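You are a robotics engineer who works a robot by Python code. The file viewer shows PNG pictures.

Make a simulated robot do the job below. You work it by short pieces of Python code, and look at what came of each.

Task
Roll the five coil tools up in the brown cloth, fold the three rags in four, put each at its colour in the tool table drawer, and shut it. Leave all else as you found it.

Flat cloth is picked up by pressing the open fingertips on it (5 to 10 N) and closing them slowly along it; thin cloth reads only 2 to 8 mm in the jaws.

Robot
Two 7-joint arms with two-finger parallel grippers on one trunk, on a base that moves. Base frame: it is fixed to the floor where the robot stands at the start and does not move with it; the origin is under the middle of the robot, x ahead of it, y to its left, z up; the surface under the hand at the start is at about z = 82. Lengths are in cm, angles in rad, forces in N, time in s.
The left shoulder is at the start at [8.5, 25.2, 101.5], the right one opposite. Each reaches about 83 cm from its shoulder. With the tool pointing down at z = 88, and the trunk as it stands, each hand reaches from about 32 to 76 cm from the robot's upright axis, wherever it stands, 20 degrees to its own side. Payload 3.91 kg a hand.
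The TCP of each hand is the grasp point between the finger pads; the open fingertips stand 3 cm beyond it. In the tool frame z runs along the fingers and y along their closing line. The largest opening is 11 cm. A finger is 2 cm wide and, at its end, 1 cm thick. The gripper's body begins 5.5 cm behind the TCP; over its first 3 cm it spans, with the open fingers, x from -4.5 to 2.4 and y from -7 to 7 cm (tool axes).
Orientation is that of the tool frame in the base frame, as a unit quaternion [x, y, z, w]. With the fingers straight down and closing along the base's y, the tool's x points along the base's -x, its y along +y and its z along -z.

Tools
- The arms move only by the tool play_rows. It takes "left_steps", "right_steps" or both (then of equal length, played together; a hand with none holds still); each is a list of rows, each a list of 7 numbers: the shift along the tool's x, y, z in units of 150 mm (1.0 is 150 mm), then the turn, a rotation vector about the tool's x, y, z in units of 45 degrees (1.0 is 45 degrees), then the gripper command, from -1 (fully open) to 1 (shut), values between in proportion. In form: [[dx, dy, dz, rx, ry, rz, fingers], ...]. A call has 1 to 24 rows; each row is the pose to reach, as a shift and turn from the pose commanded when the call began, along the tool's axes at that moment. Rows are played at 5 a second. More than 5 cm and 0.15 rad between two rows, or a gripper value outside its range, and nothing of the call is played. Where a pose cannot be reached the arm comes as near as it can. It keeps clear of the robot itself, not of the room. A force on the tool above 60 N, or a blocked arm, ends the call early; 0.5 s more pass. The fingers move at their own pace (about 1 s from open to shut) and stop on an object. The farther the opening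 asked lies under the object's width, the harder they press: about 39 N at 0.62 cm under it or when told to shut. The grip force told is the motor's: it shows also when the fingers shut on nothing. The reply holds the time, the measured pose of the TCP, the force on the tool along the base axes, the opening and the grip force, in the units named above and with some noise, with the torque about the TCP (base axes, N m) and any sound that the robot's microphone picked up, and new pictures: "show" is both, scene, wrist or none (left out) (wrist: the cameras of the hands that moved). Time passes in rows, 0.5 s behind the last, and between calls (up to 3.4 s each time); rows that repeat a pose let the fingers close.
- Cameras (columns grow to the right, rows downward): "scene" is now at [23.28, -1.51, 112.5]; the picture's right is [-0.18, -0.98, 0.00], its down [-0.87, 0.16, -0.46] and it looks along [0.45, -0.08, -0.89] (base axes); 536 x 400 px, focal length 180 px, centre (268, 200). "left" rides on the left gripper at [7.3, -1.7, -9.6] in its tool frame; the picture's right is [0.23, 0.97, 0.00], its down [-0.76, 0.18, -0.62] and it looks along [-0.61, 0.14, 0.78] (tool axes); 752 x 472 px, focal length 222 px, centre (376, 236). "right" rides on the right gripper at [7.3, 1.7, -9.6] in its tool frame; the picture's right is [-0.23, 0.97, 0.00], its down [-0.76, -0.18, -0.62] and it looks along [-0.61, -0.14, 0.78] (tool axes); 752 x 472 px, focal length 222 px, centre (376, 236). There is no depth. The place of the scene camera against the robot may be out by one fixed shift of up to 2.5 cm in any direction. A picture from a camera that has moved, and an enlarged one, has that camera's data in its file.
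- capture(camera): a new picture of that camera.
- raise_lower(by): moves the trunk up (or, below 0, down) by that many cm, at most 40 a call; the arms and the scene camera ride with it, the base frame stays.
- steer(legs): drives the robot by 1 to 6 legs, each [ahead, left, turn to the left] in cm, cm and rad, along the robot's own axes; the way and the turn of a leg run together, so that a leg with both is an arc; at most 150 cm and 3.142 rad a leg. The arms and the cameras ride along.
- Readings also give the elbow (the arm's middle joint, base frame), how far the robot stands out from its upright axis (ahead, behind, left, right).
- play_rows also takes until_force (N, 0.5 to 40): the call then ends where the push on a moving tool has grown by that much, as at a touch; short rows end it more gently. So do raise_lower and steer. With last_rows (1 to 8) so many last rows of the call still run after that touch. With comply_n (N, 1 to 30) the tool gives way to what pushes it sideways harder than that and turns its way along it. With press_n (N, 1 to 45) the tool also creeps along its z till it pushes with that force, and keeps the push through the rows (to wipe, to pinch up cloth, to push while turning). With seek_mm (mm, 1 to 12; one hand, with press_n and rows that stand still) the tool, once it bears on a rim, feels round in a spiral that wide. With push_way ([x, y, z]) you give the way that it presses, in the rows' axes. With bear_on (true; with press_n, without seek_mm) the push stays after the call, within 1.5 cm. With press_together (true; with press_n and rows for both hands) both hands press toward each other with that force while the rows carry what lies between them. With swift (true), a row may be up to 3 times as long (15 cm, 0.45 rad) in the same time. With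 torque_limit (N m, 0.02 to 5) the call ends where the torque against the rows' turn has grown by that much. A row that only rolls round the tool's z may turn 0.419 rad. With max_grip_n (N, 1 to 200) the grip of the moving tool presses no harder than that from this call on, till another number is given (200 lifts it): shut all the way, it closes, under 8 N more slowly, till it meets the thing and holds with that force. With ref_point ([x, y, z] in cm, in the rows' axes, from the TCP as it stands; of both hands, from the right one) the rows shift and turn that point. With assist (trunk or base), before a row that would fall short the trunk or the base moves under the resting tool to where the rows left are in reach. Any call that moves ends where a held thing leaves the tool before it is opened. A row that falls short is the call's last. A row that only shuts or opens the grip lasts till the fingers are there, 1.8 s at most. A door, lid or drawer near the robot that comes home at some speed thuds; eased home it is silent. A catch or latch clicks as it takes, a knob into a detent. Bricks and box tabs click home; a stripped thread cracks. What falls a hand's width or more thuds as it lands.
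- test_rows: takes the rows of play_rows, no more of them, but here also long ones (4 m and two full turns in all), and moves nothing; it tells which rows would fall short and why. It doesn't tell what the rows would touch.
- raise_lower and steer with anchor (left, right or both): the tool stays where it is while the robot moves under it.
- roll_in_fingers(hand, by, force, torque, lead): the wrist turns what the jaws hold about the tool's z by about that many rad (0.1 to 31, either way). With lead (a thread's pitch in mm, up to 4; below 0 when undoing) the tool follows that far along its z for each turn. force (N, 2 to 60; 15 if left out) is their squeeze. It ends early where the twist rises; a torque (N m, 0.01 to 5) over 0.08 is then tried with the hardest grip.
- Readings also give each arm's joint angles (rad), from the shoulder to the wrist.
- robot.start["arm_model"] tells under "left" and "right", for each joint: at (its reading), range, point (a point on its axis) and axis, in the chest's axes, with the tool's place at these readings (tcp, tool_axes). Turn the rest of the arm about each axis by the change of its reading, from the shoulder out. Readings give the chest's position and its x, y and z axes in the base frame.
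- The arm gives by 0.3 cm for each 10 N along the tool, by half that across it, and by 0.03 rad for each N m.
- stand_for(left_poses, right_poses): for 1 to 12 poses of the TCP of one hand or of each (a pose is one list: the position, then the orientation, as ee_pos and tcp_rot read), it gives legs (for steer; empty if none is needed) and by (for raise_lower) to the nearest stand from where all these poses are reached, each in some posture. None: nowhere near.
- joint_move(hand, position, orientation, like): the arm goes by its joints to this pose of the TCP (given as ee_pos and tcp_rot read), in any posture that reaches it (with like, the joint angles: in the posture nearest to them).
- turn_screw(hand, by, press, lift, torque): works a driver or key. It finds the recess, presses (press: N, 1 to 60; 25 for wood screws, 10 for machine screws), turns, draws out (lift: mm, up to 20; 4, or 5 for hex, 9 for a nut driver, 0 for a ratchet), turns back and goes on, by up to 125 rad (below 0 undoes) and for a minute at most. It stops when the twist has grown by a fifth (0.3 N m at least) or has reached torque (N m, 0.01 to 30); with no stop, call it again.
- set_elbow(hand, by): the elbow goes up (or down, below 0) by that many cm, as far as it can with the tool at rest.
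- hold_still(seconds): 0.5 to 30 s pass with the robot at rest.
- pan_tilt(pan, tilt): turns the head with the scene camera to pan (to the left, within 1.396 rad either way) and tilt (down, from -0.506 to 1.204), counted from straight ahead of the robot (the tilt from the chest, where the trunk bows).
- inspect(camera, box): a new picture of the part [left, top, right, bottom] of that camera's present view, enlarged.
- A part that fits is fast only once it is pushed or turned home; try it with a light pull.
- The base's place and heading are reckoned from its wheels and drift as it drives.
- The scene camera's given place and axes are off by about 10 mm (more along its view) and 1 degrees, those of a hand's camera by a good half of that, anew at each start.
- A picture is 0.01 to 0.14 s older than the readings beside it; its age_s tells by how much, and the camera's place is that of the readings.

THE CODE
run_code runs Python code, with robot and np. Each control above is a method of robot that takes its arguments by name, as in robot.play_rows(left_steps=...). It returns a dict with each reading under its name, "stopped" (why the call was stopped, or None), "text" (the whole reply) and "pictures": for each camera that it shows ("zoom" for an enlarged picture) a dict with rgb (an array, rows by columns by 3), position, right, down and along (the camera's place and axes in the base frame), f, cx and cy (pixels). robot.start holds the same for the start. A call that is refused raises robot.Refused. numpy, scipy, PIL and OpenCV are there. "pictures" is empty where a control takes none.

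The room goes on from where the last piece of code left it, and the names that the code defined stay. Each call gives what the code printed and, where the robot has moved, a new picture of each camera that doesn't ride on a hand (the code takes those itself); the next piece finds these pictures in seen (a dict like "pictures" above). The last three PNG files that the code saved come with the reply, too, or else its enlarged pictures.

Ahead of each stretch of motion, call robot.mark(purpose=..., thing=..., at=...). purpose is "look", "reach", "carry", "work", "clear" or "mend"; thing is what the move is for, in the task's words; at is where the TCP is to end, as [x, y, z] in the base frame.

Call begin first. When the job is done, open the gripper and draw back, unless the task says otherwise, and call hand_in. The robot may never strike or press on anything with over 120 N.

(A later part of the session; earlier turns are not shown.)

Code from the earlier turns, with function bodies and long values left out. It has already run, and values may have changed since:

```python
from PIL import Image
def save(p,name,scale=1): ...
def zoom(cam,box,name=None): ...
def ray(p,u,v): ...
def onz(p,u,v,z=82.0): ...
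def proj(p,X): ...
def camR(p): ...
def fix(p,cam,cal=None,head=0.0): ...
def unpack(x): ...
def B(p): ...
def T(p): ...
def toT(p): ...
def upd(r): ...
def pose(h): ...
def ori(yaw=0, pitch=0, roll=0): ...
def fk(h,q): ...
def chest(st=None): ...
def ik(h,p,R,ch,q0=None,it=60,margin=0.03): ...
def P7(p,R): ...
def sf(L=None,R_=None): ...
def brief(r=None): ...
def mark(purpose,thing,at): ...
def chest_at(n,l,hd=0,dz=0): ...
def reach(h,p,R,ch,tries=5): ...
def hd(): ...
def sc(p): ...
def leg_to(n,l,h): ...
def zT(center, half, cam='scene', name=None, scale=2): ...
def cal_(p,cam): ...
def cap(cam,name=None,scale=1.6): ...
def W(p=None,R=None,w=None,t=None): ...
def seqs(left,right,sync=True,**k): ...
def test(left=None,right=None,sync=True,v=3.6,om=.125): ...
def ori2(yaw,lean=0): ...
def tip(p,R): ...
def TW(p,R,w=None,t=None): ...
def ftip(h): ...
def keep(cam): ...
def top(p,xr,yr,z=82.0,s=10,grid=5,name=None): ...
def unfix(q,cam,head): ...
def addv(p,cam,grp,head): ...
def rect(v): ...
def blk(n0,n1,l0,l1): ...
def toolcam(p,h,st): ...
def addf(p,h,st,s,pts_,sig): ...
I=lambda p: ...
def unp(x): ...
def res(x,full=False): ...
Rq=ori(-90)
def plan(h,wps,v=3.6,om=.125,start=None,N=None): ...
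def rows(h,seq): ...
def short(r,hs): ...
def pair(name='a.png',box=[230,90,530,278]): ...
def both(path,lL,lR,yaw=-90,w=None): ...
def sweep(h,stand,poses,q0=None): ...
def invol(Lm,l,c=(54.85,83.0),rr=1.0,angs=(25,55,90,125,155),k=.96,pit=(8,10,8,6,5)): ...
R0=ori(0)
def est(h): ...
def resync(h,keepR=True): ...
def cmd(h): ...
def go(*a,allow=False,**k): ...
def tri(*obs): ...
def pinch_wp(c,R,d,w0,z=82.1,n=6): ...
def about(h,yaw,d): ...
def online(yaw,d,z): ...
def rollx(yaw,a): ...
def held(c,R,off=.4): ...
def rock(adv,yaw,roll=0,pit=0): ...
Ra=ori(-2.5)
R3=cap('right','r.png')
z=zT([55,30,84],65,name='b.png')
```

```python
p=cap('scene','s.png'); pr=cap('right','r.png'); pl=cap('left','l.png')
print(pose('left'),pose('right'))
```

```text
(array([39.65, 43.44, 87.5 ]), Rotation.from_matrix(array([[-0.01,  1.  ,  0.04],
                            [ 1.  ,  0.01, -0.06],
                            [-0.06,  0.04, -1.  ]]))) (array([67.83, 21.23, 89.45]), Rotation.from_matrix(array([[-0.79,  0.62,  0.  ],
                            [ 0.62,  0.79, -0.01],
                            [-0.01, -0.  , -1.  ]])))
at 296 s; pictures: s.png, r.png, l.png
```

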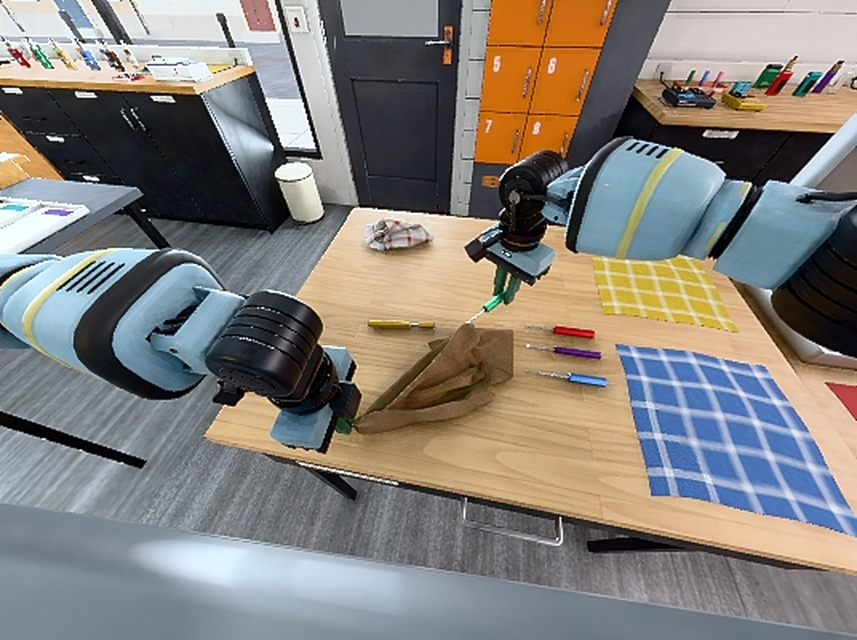

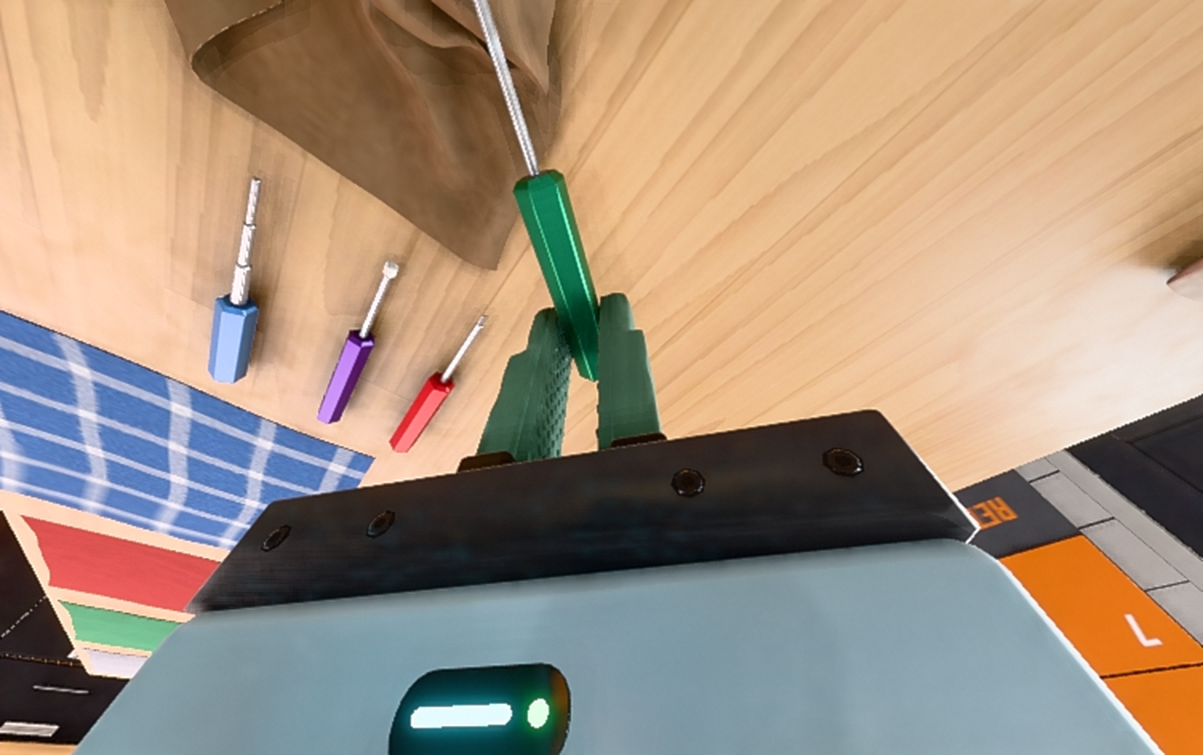

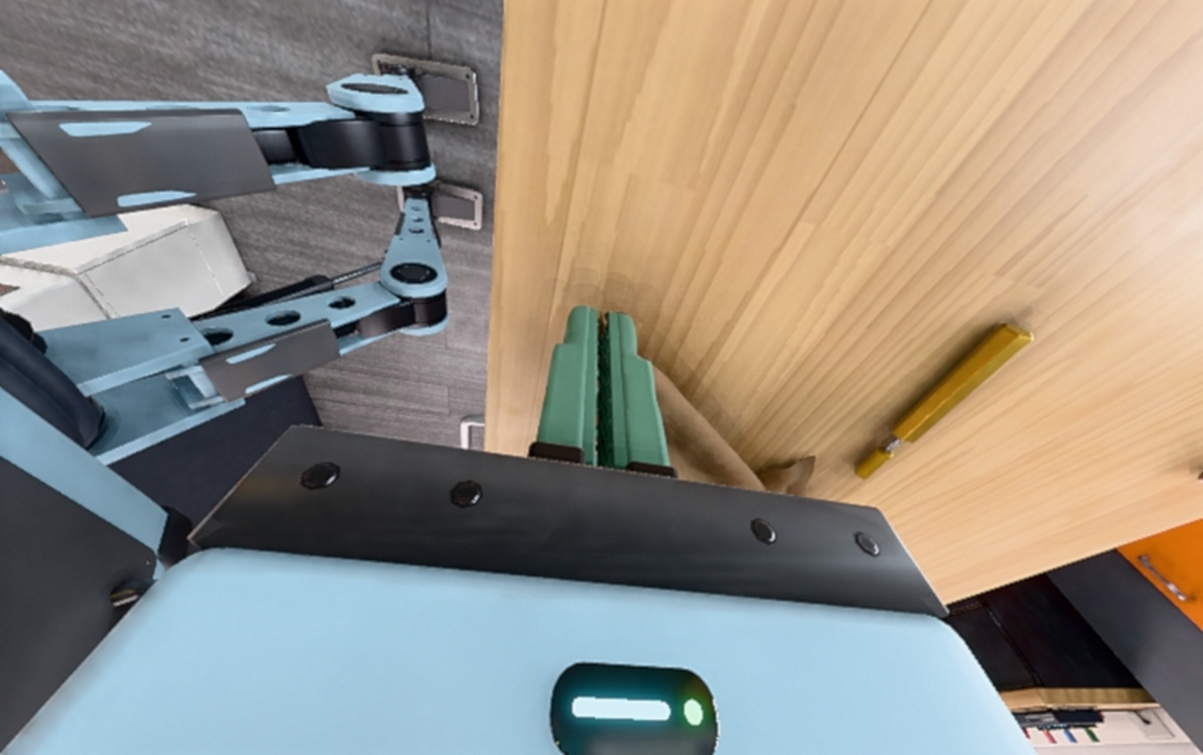

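```python
z=zT([59,28,86],45,'scene','a.png',1.6)
short({'text':''},['left','right'])
```

```text
l tip [39.78 43.26 84.51] z [ 0.04 -0.06 -1.  ] w 0.28 g 38.9 F [ 2.1 -1.3 -0.5] q [ 1.91  0.81 -1.7   2.42  1.29 -1.43  0.01] el [ 36.  75. 109.]
r tip [67.84 21.21 86.45] z [ 0.   -0.01 -1.  ] w 1.46 g 27.9 F [-1.4  0.8 -0.2] q [ 2.04  0.26 -1.72  1.18 -1.53  1.44 -1.49] el [ 49.  -2. 113.]
  >
at 296 s; pictures: a.png
```

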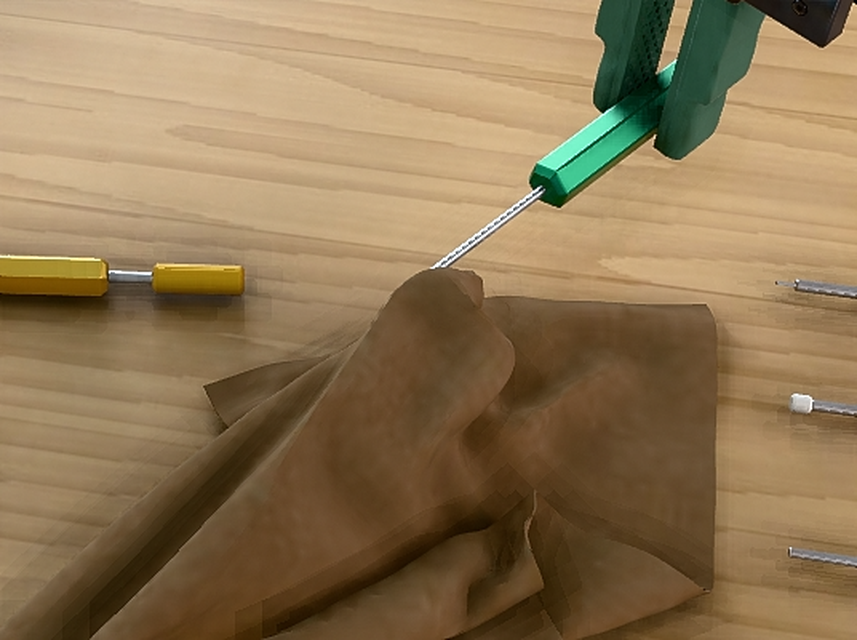

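```python
resync('right')
p0=ftip('right'); d=np.array([np.cos(np.radians(-38)),np.sin(np.radians(-38)),0])
mark('mend','green coil tool',p0+4*d+[0,0,3])
r=go(right=[TW(p0+4*d,ori(-38),0,t=8)],until_force=10)
z=zT([60,27,86],55,'scene','a.png',1.6)
```

```text
r tip [71.03 18.62 86.52] z [ 0.   -0.01 -1.  ] w 1.46 g 27.5 F [ 0.2  0.3 -0.7] q [ 2.03  0.25 -1.71  1.03 -1.52  1.44 -1.63] el [ 48.  -2. 112.]
  t 298.1 rows 8 {'right': array([ 0.03, -0.1 ,  0.07])}
at 298 s; pictures: scene, a.png
```

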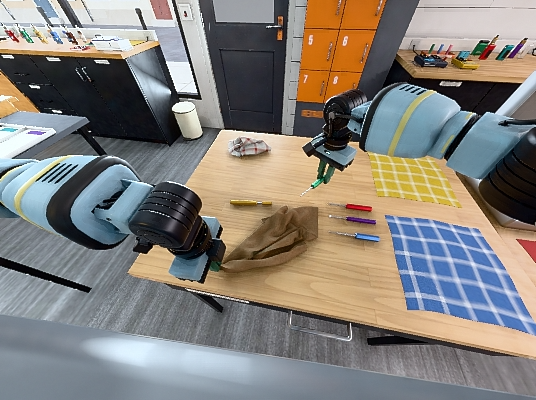

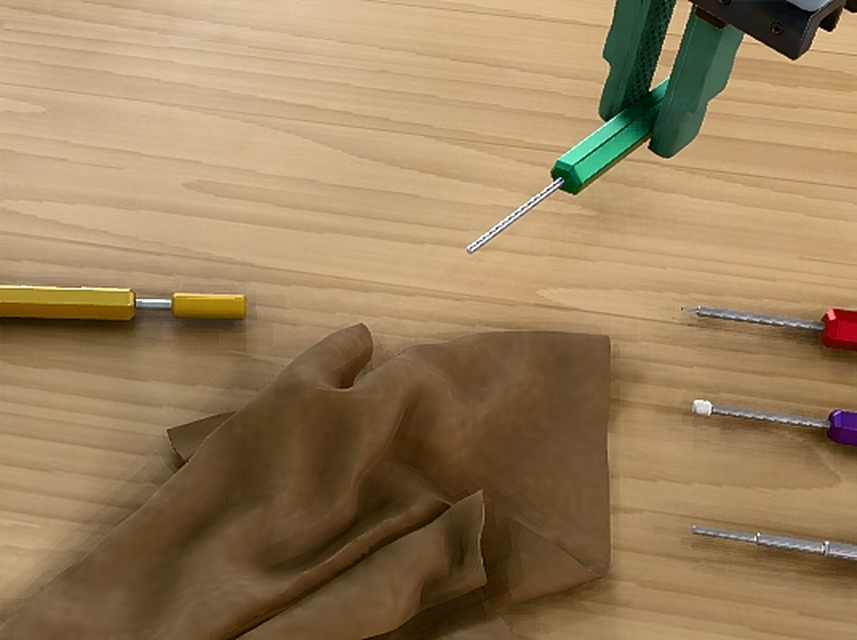

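```python
pr=cap('right','r.png')
ps=zT([67,22,86],40,'scene','a.png',1.6)
print(ps['rgb'].shape)
```

```text
(400, 536, 3)
at 298 s; pictures: r.png, a.png
```

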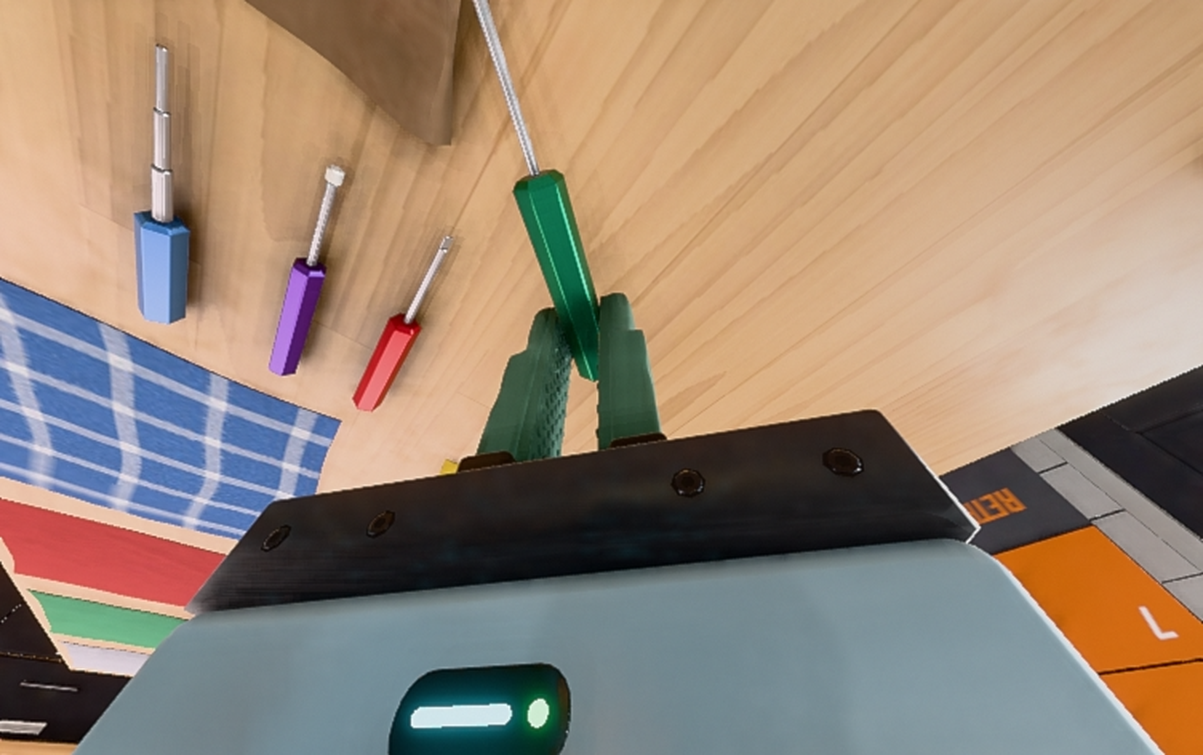

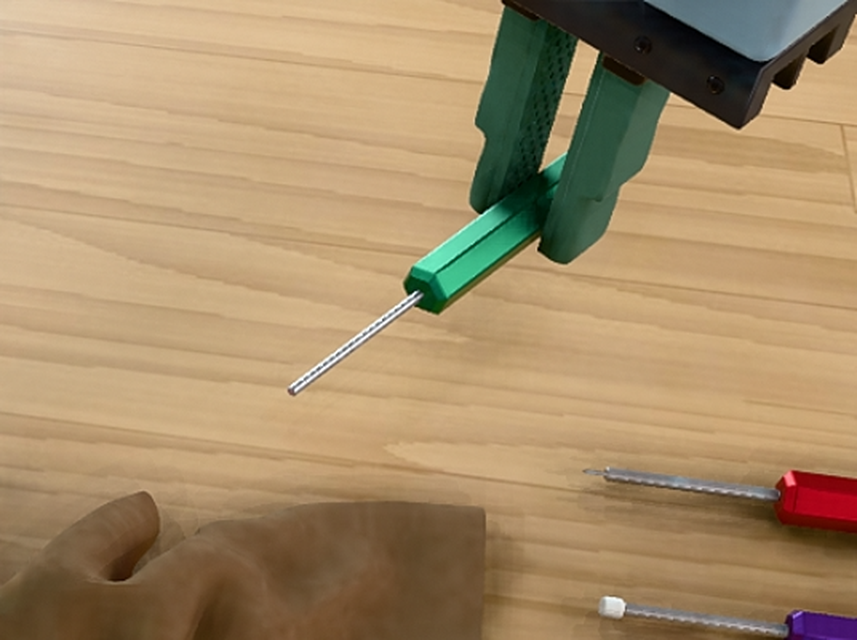

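```python
p,R=pose('right'); M=R.as_matrix()
X,e=tri((pr,537/1.6,176/1.6),(ps,419/1.6,295/1.6)); print('handle front',np.round(M.T@(X-p),2),e)
def on_y0(cam,u,v):
    d=ray(cam,u,v); o=np.array(cam['position']); t=(p-o)@M[:,1]/(d@M[:,1]); return M.T@(o+t*d-p)
print(on_y0(ps,419/1.6,295/1.6),on_y0(ps,292/1.6,391/1.6),on_y0(ps,550/1.6,190/1.6))
s=cap('scene'); top(s,(34,105),(-10,67),s=12,name='a.png');
```

```text
handle front [5.77 0.17 2.02] 0.13243409230904116
[6.33 0.   1.5 ] [11.65  0.    1.36] [0.44 0.   1.34]
at 298 s; pictures: a.png
```

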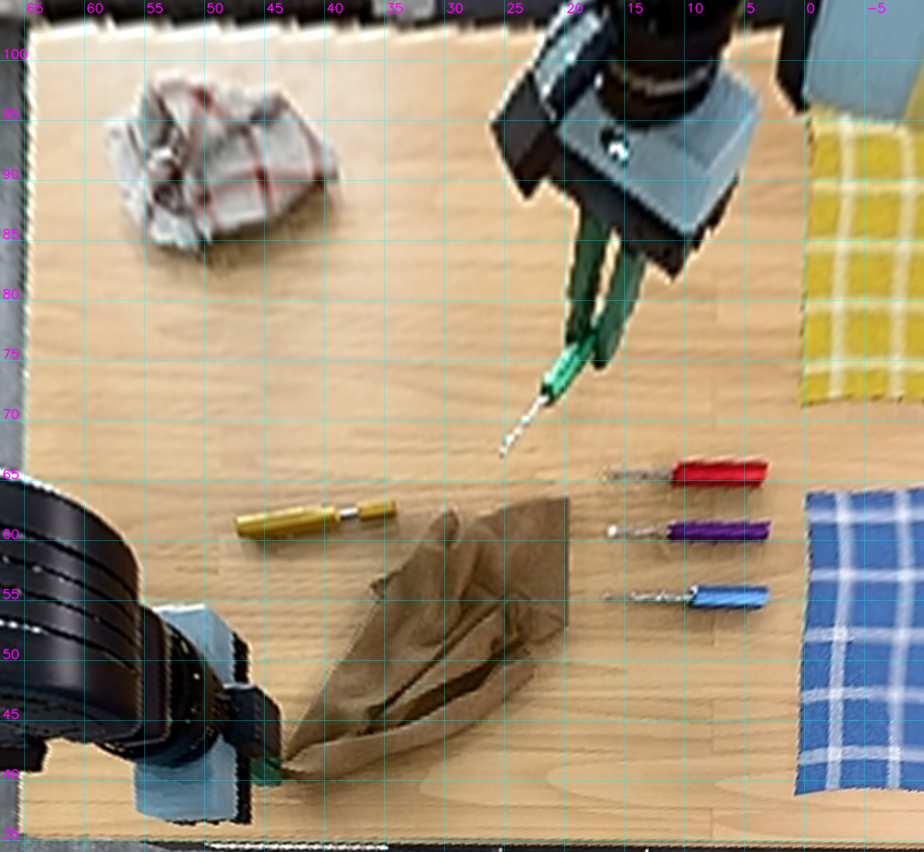

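```python
resync('left',keepR=False)
mark('mend','green coil tool',[49.5,10,85.1])
pl=ftip('left')
Ry=ori(-82.5)
Lw=[TW(pl+[0,0,-.5],Rq,2.5,t=3),TW(pl+[0,1.5,5],Rq,3.5),TW([61,41.5,89],Ry,3.5)]
Rw=[TW([60,13,88],ori(-20),0),TW([49.5,10,85],R0,0),TW([49.5,10,82.15],R0,0,t=3),TW([49.5,10,82.15],R0,2.6,t=3)]
r=go(left=Lw,right=Rw)
pl=cap('left','l.png')
top(pl,(50,68),(26,52),z=82.65,s=30,grid=2,name='a.png');
```

```text
l tip [60.86 41.24 88.89] z [-0. -0. -1.] w 3.5 g 0.1 F [-0.7 -0.6 -0.7] q [ 2.02  0.47 -1.61  1.55  1.55 -1.52 -0.42] el [ 43.  66. 112.]
r tip [49.49  9.87 82.25] z [ 0.01 -0.01 -1.  ] w 2.63 g 0.0 F [-0.4  0.3 -0.6] q [ 2.01  0.79 -1.84  2.12 -1.75  1.35 -1.72] el [ 42. -19. 112.]
  t 301.2 rows 13 {'left': array([-0.13, -0.25, -0.11]), 'right': array([-0.03, -0.11,  0.1 ])}
at 301 s; pictures: scene, l.png, a.png
```

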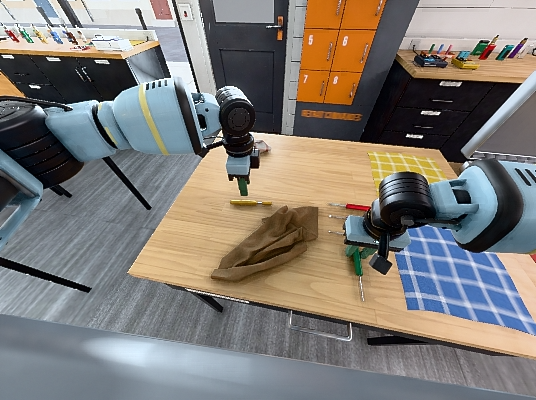

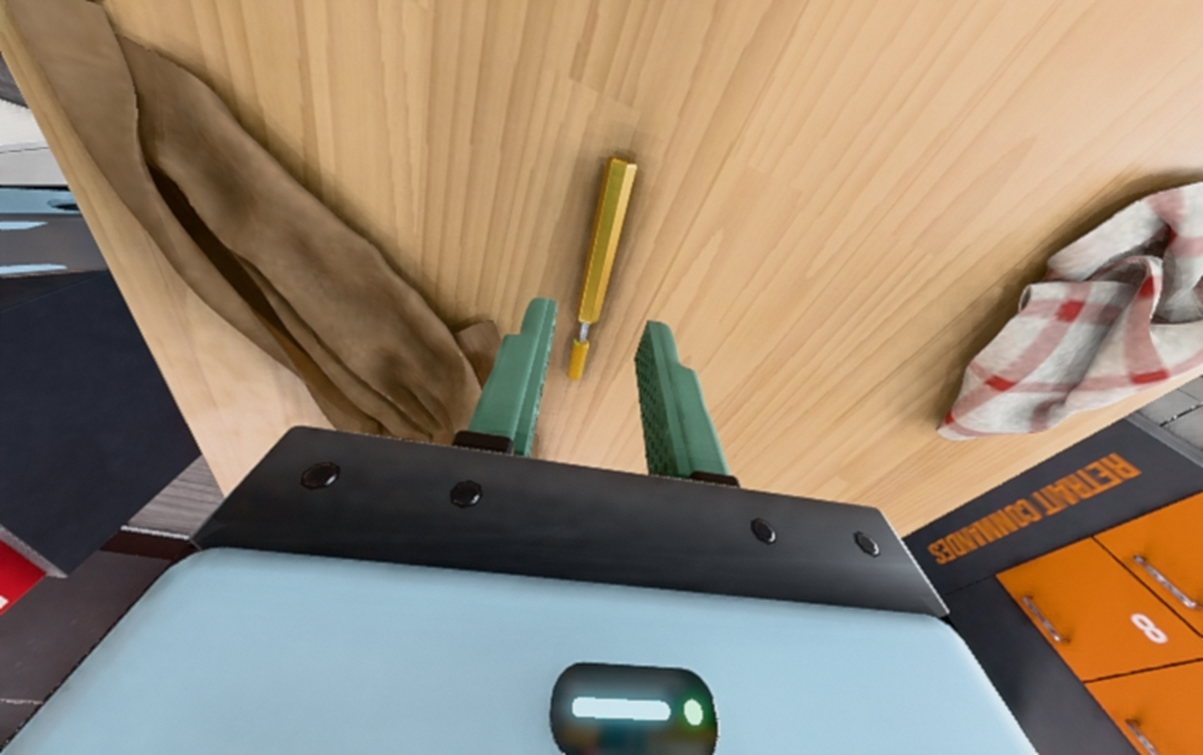

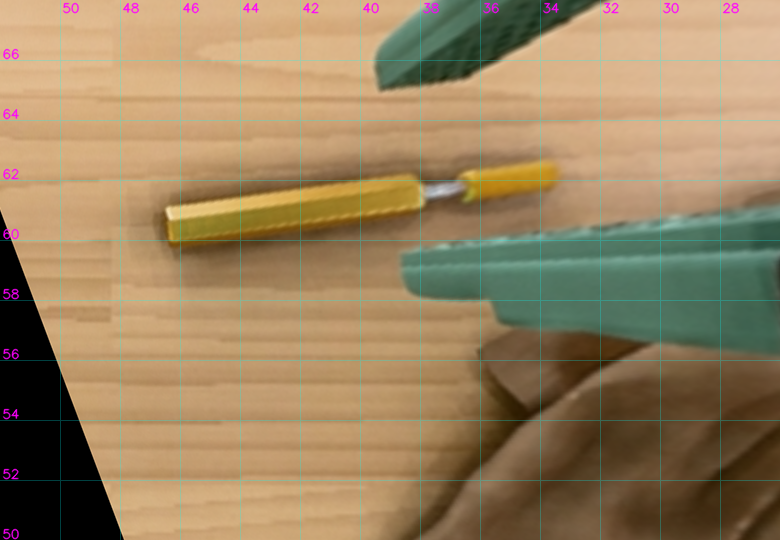

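```python
mark('mend','yellow coil tool',[61,54.5,85.1])
g=np.array([61.25,41.1,82.25])
Lw=[TW(g+[0,0,1.5],Ry,3.0),TW(g,Ry,3.0,t=2),TW(g,Ry,0,t=4),TW(g+[0,1,2.2],Ry,0,t=2),TW([61,53.5,84.4],Rq,0),TW([61,54.5,82.3],Rq,0,t=3),TW([61,54.5,82.3],Rq,2.6,t=3),TW([60.5,53,87],Rq,3.0,t=2),TW([57,40,91],Rq,3.6)]
Rw=[TW([49.5,10,86.5],R0,2.6),TW([56,15,90],ori(-45),3.6),TW([61.5,20.5,90],Rq,3.6)]
r=go(left=Lw,right=Rw,sync=False,max_grip_n=25)
pl=cap('left','l.png'); pr=cap('right','r.png')
a=top(pl,(44,68),(24,46),z=82.2,s=28,grid=2); b=top(pr,(44,68),(14,36),z=82.2,s=28,grid=2); Image.fromarray(np.hstack([a,b])).save('a.png')
```

```text
l tip [56.78 40.07 90.96] z [-0.  0. -1.] w 3.55 g 0.1 F [ 0.1 -0.7  0.1] q [ 2.06  0.51 -1.61  1.73  1.58 -1.55 -0.4 ] el [ 42.  67. 114.]
r tip [61.49 20.38 90.17] z [ 0.01 -0.01 -1.  ] w 3.62 g 0.1 F [ 0.3 -0.3 -0.4] q [ 2.12  0.4  -1.71  1.55 -1.51  1.47 -0.36] el [ 47.  -7. 115.]
  t 307.6 rows 25 {'left': array([-0.21,  0.07, -0.04]), 'right': array([-0.03, -0.09,  0.17])}
at 308 s; pictures: scene, l.png, r.png, a.png
```

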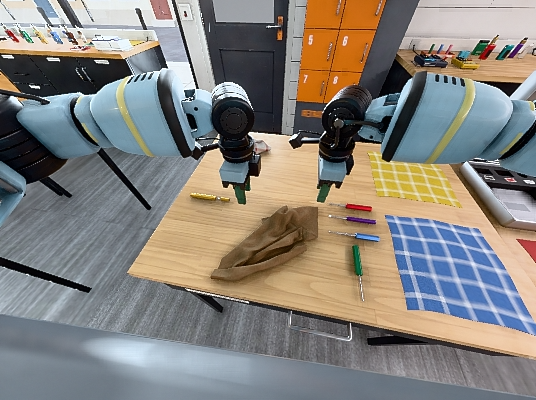

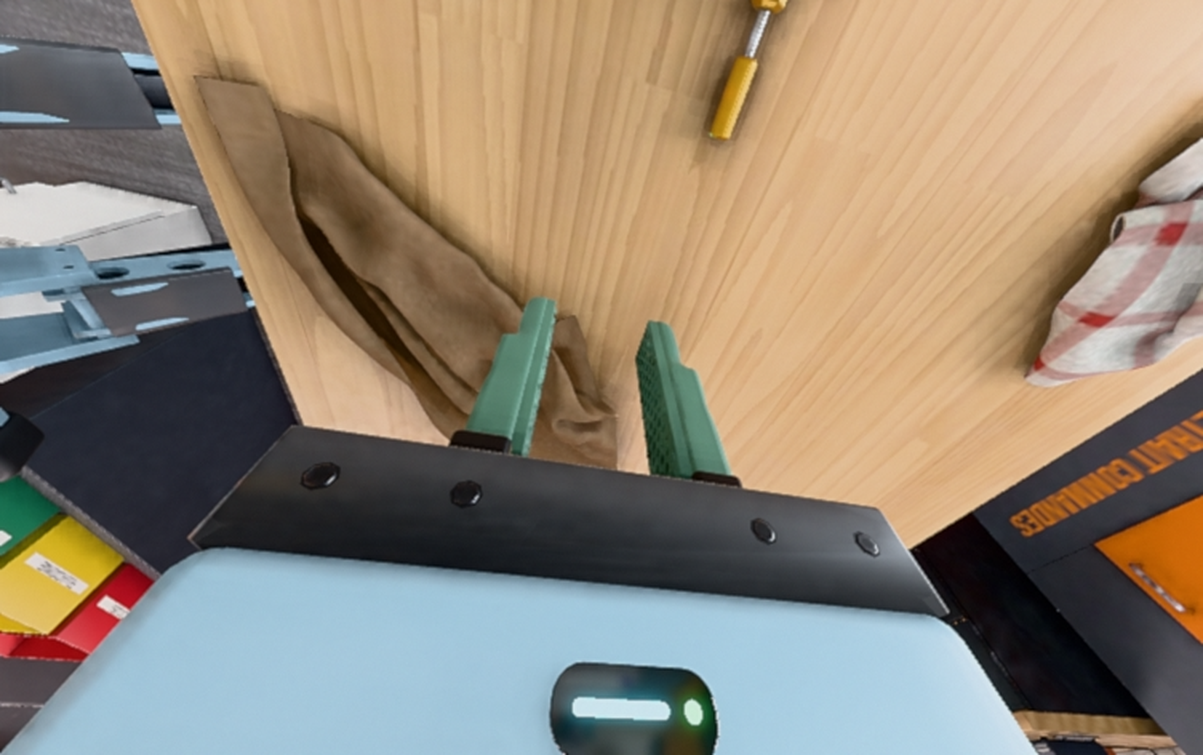

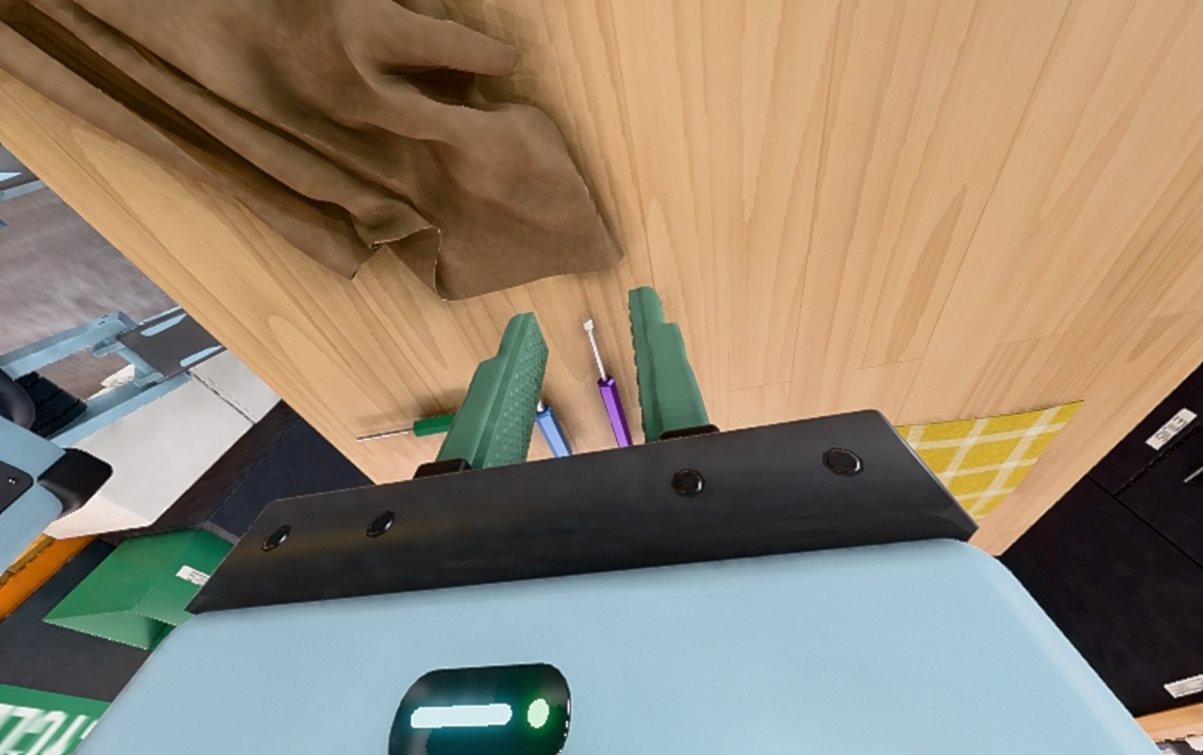

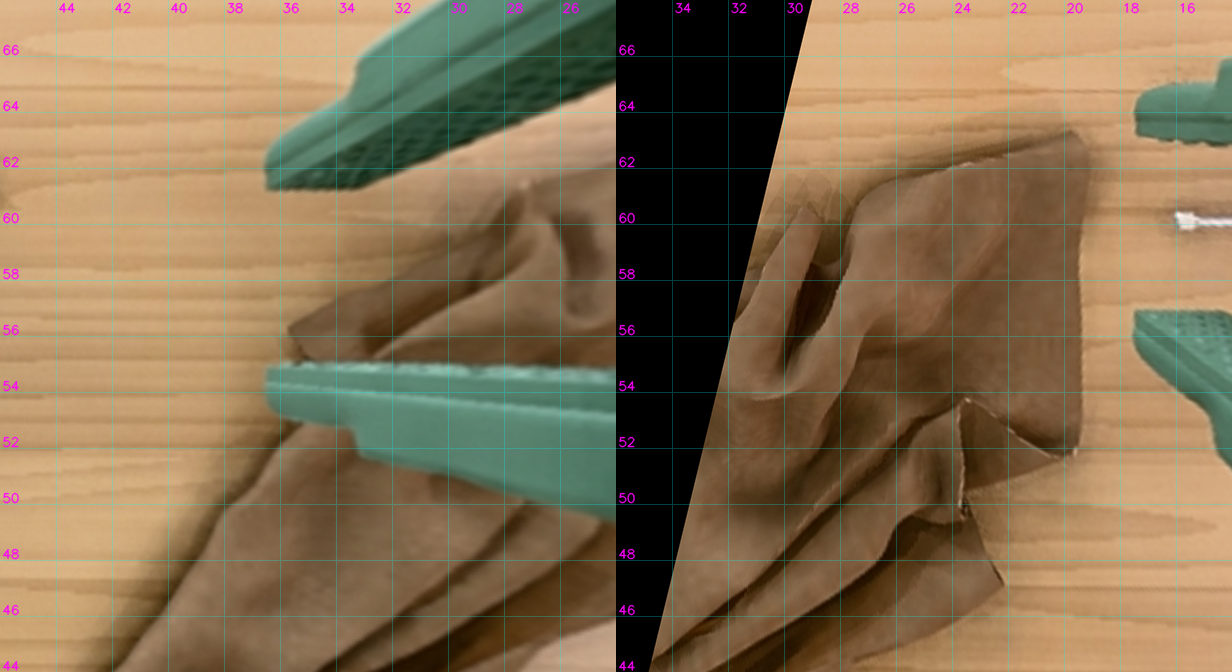

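```python
a=zT([56.5,34,82.3],70,'left'); b=zT([60,24,82.3],130,'right')
Image.fromarray(np.vstack([a['rgb'],b['rgb']])).resize((1128,1416),Image.LANCZOS).save('a.png')
z=zT([55,31,82.5],42,'scene','b.png',2)
```

```text
at 308 s; pictures: a.png, b.png
```

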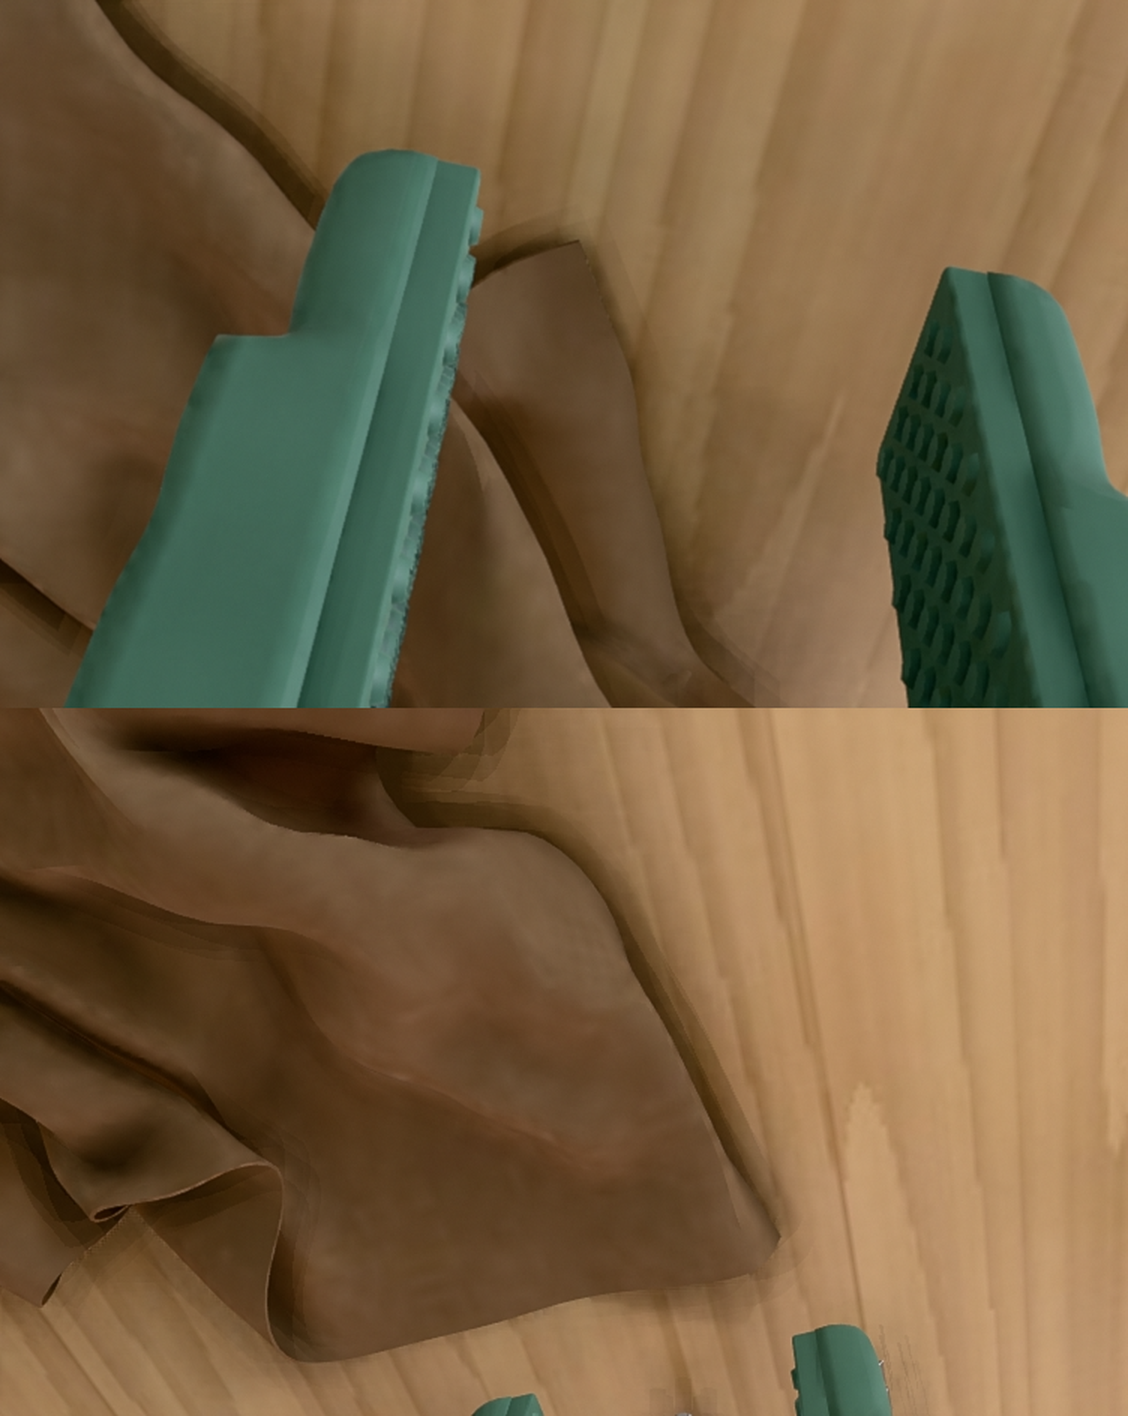

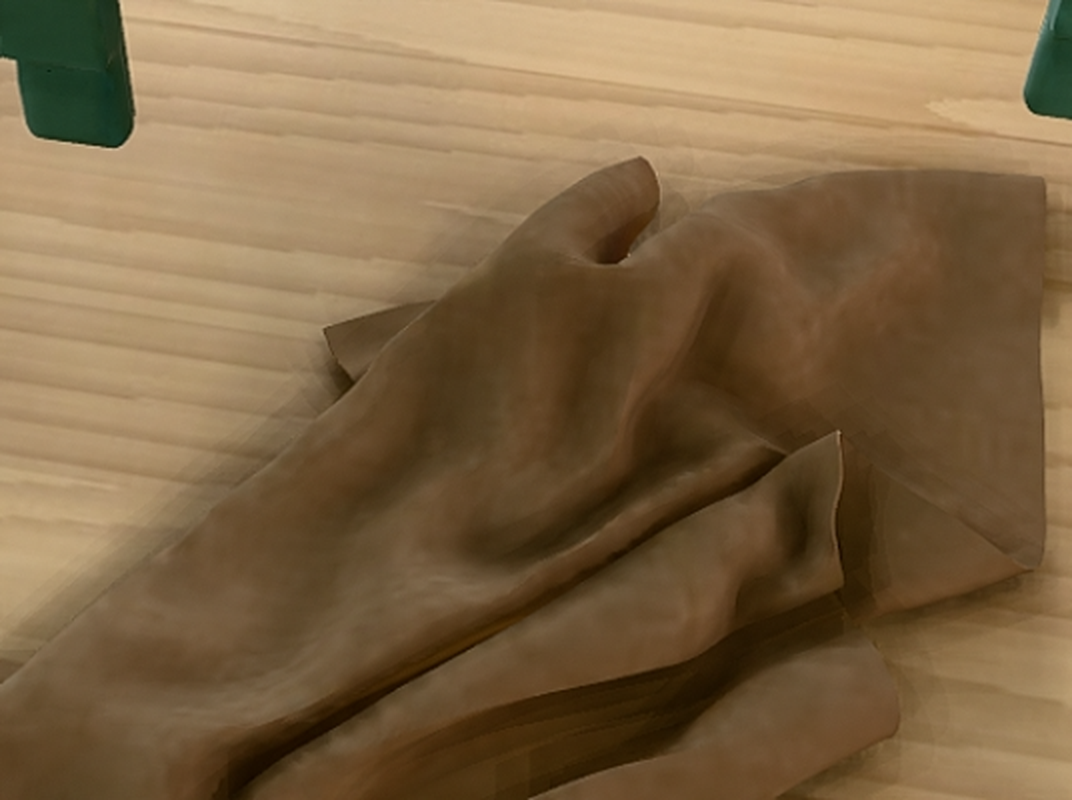

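```python
mark('mend','brown cloth',[59.8,20.8,85.1])
c=[59.8,20.8]
r=go(right=[TW([c[0],c[1],82.6],Rq,3.6)],max_grip_n=200,quiet=True)
r=go(right=pinch_wp(c,Rq,[-1,0],3.6),press_n=7)
mark('mend','brown cloth',[55,20,98])
p0=ftip('right')
r=go(right=[TW(p0+[0,0,4],Rq,0),TW([55,20,95],Rq,0)])
pl=cap('left','l.png'); z=zT([55,29,86],60,'scene','b.png',2)
```

```text
r tip [58.41 20.74 82.09] z [ 0.01 -0.   -1.  ] w 0.19 g 11.4 F [0.5 0.2 7. ] q [ 1.99  0.41 -1.77  1.64 -1.65  1.36 -0.27] el [ 47.  -7. 111.]
  t 320.6 rows 11 {'right': array([ 0.23, -0.05, -0.01])}
r tip [55.2  19.8  95.19] z [-0. -0. -1.] w 0.19 g 11.0 F [-0.7 -0.2 -0.1] q [ 2.19  0.48 -1.64  1.81 -1.44  1.55 -0.19] el [ 46. -10. 118.]
  t 321.9 rows 4 {'right': array([ 0.2 , -0.18,  0.19])}
at 322 s; pictures: scene, l.png, b.png
```

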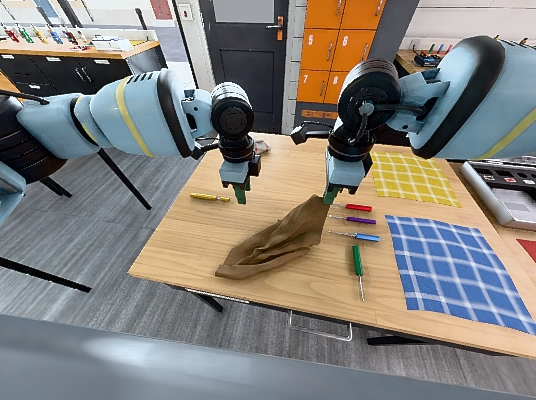

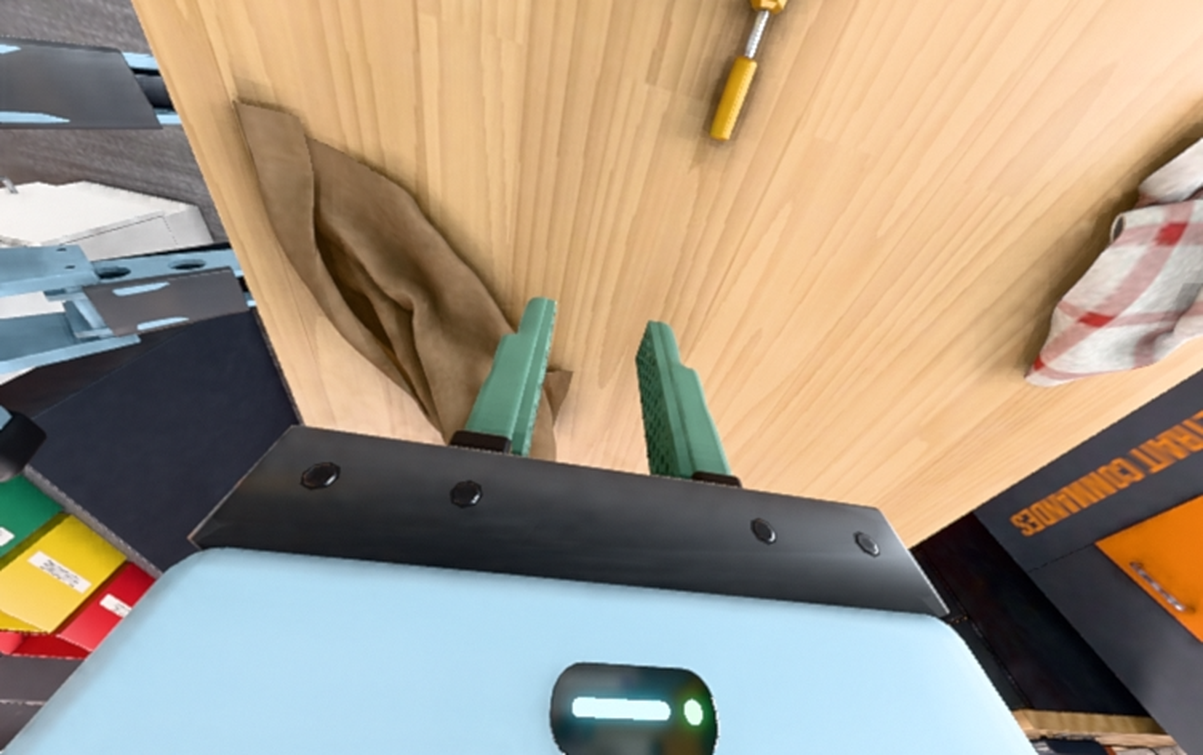

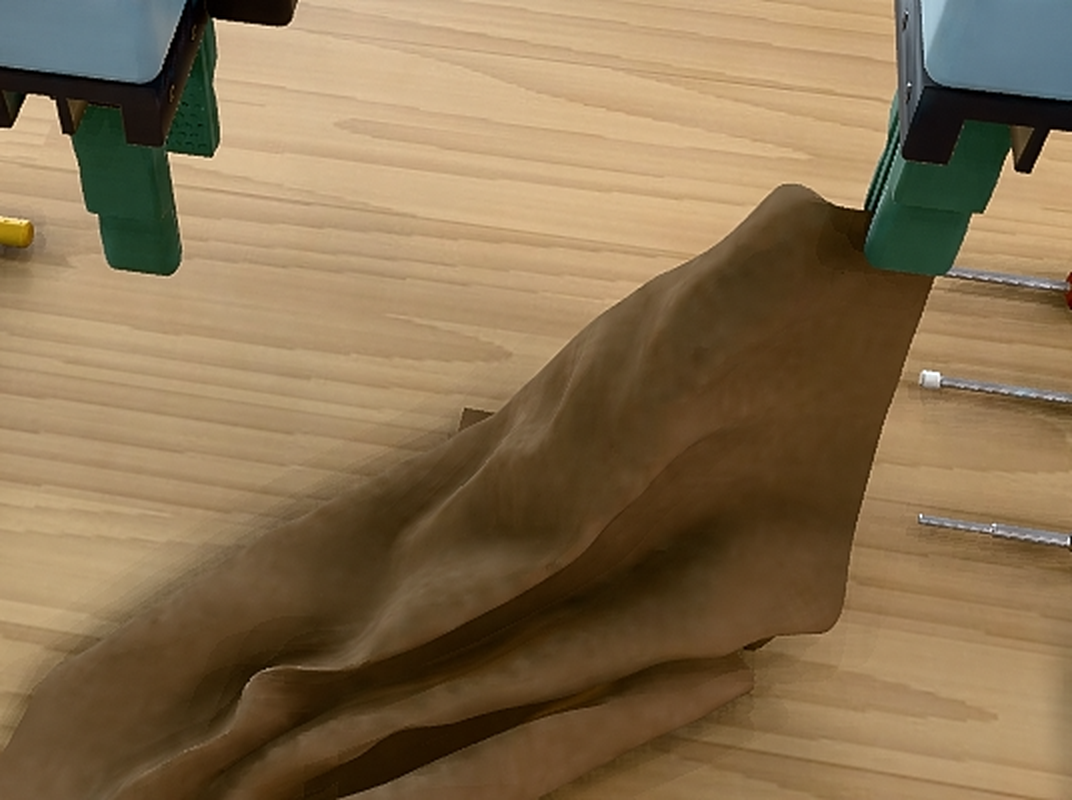

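```python
mark('mend','brown cloth',[46,21,105])
r=go(right=[TW([46,21,102],ori(-90,10),0)],v=2.5)
pl=cap('left','l.png'); z=zT([51,29,88],75,'scene','b.png',2)
```

```text
r tip [ 46.04  20.91 101.9 ] z [ 0.17 -0.01 -0.99] w 0.19 g 11.0 F [-0.3  0.2 -0.8] q [ 2.37  0.48 -1.55  2.17 -1.4   1.59  0.19] el [ 45. -10. 123.]
  t 323.7 rows 5 {'right': array([ 0.04, -0.06, -0.09])}
at 324 s; pictures: scene, l.png, b.png
```

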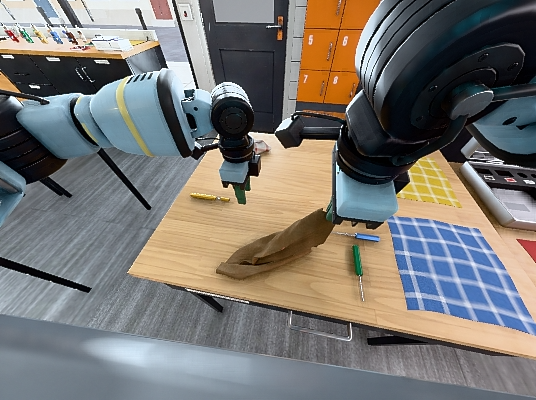

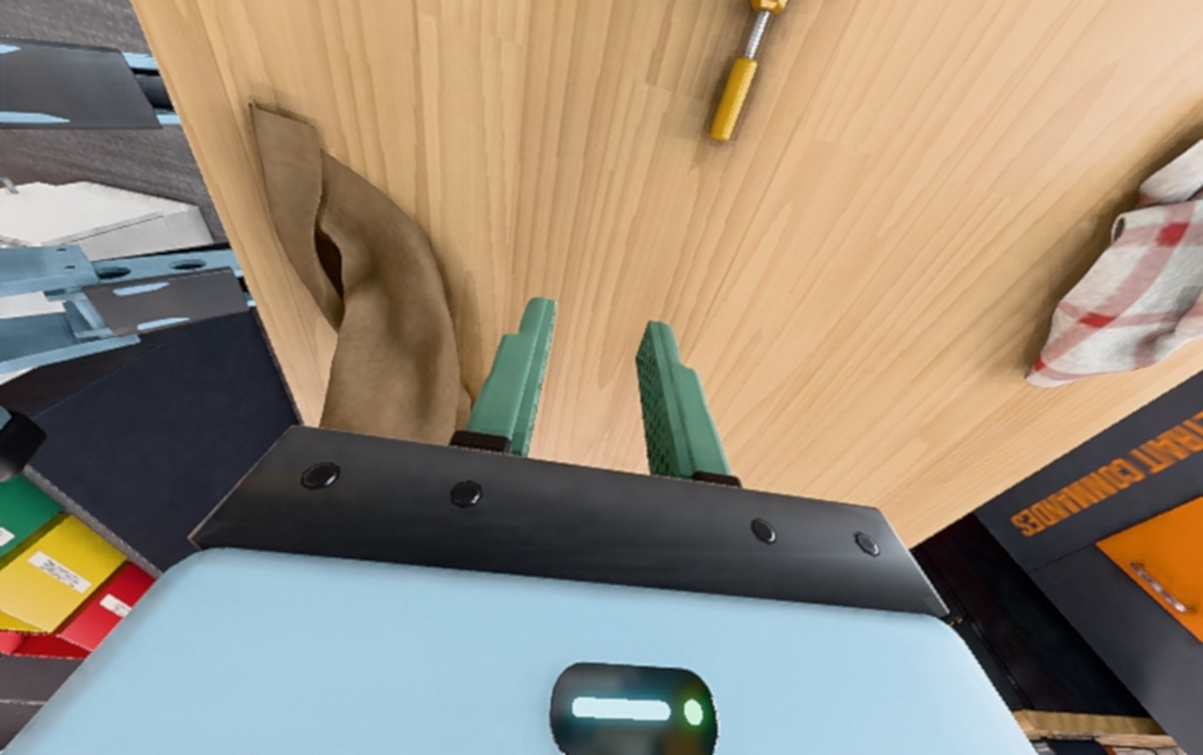

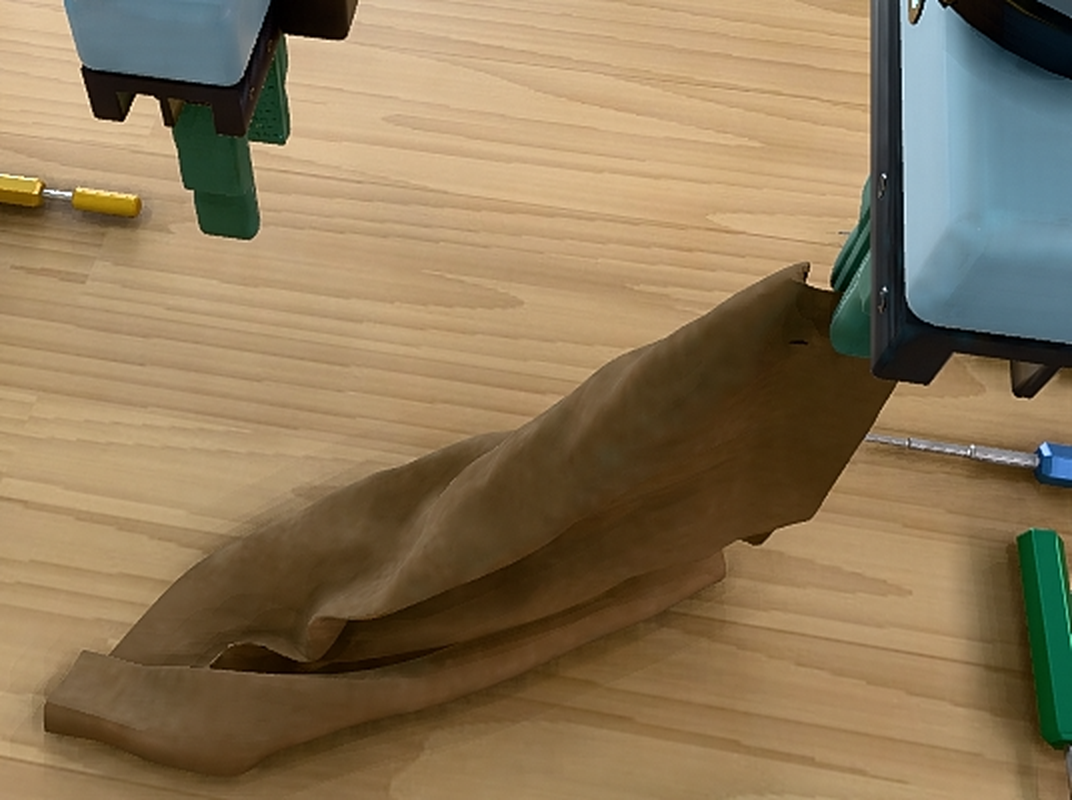

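```python
pr=cap('right','r.png'); a=zT([53,29,83],110,'left','a.png',1.6)
```

```text
at 324 s; pictures: r.png, a.png
```

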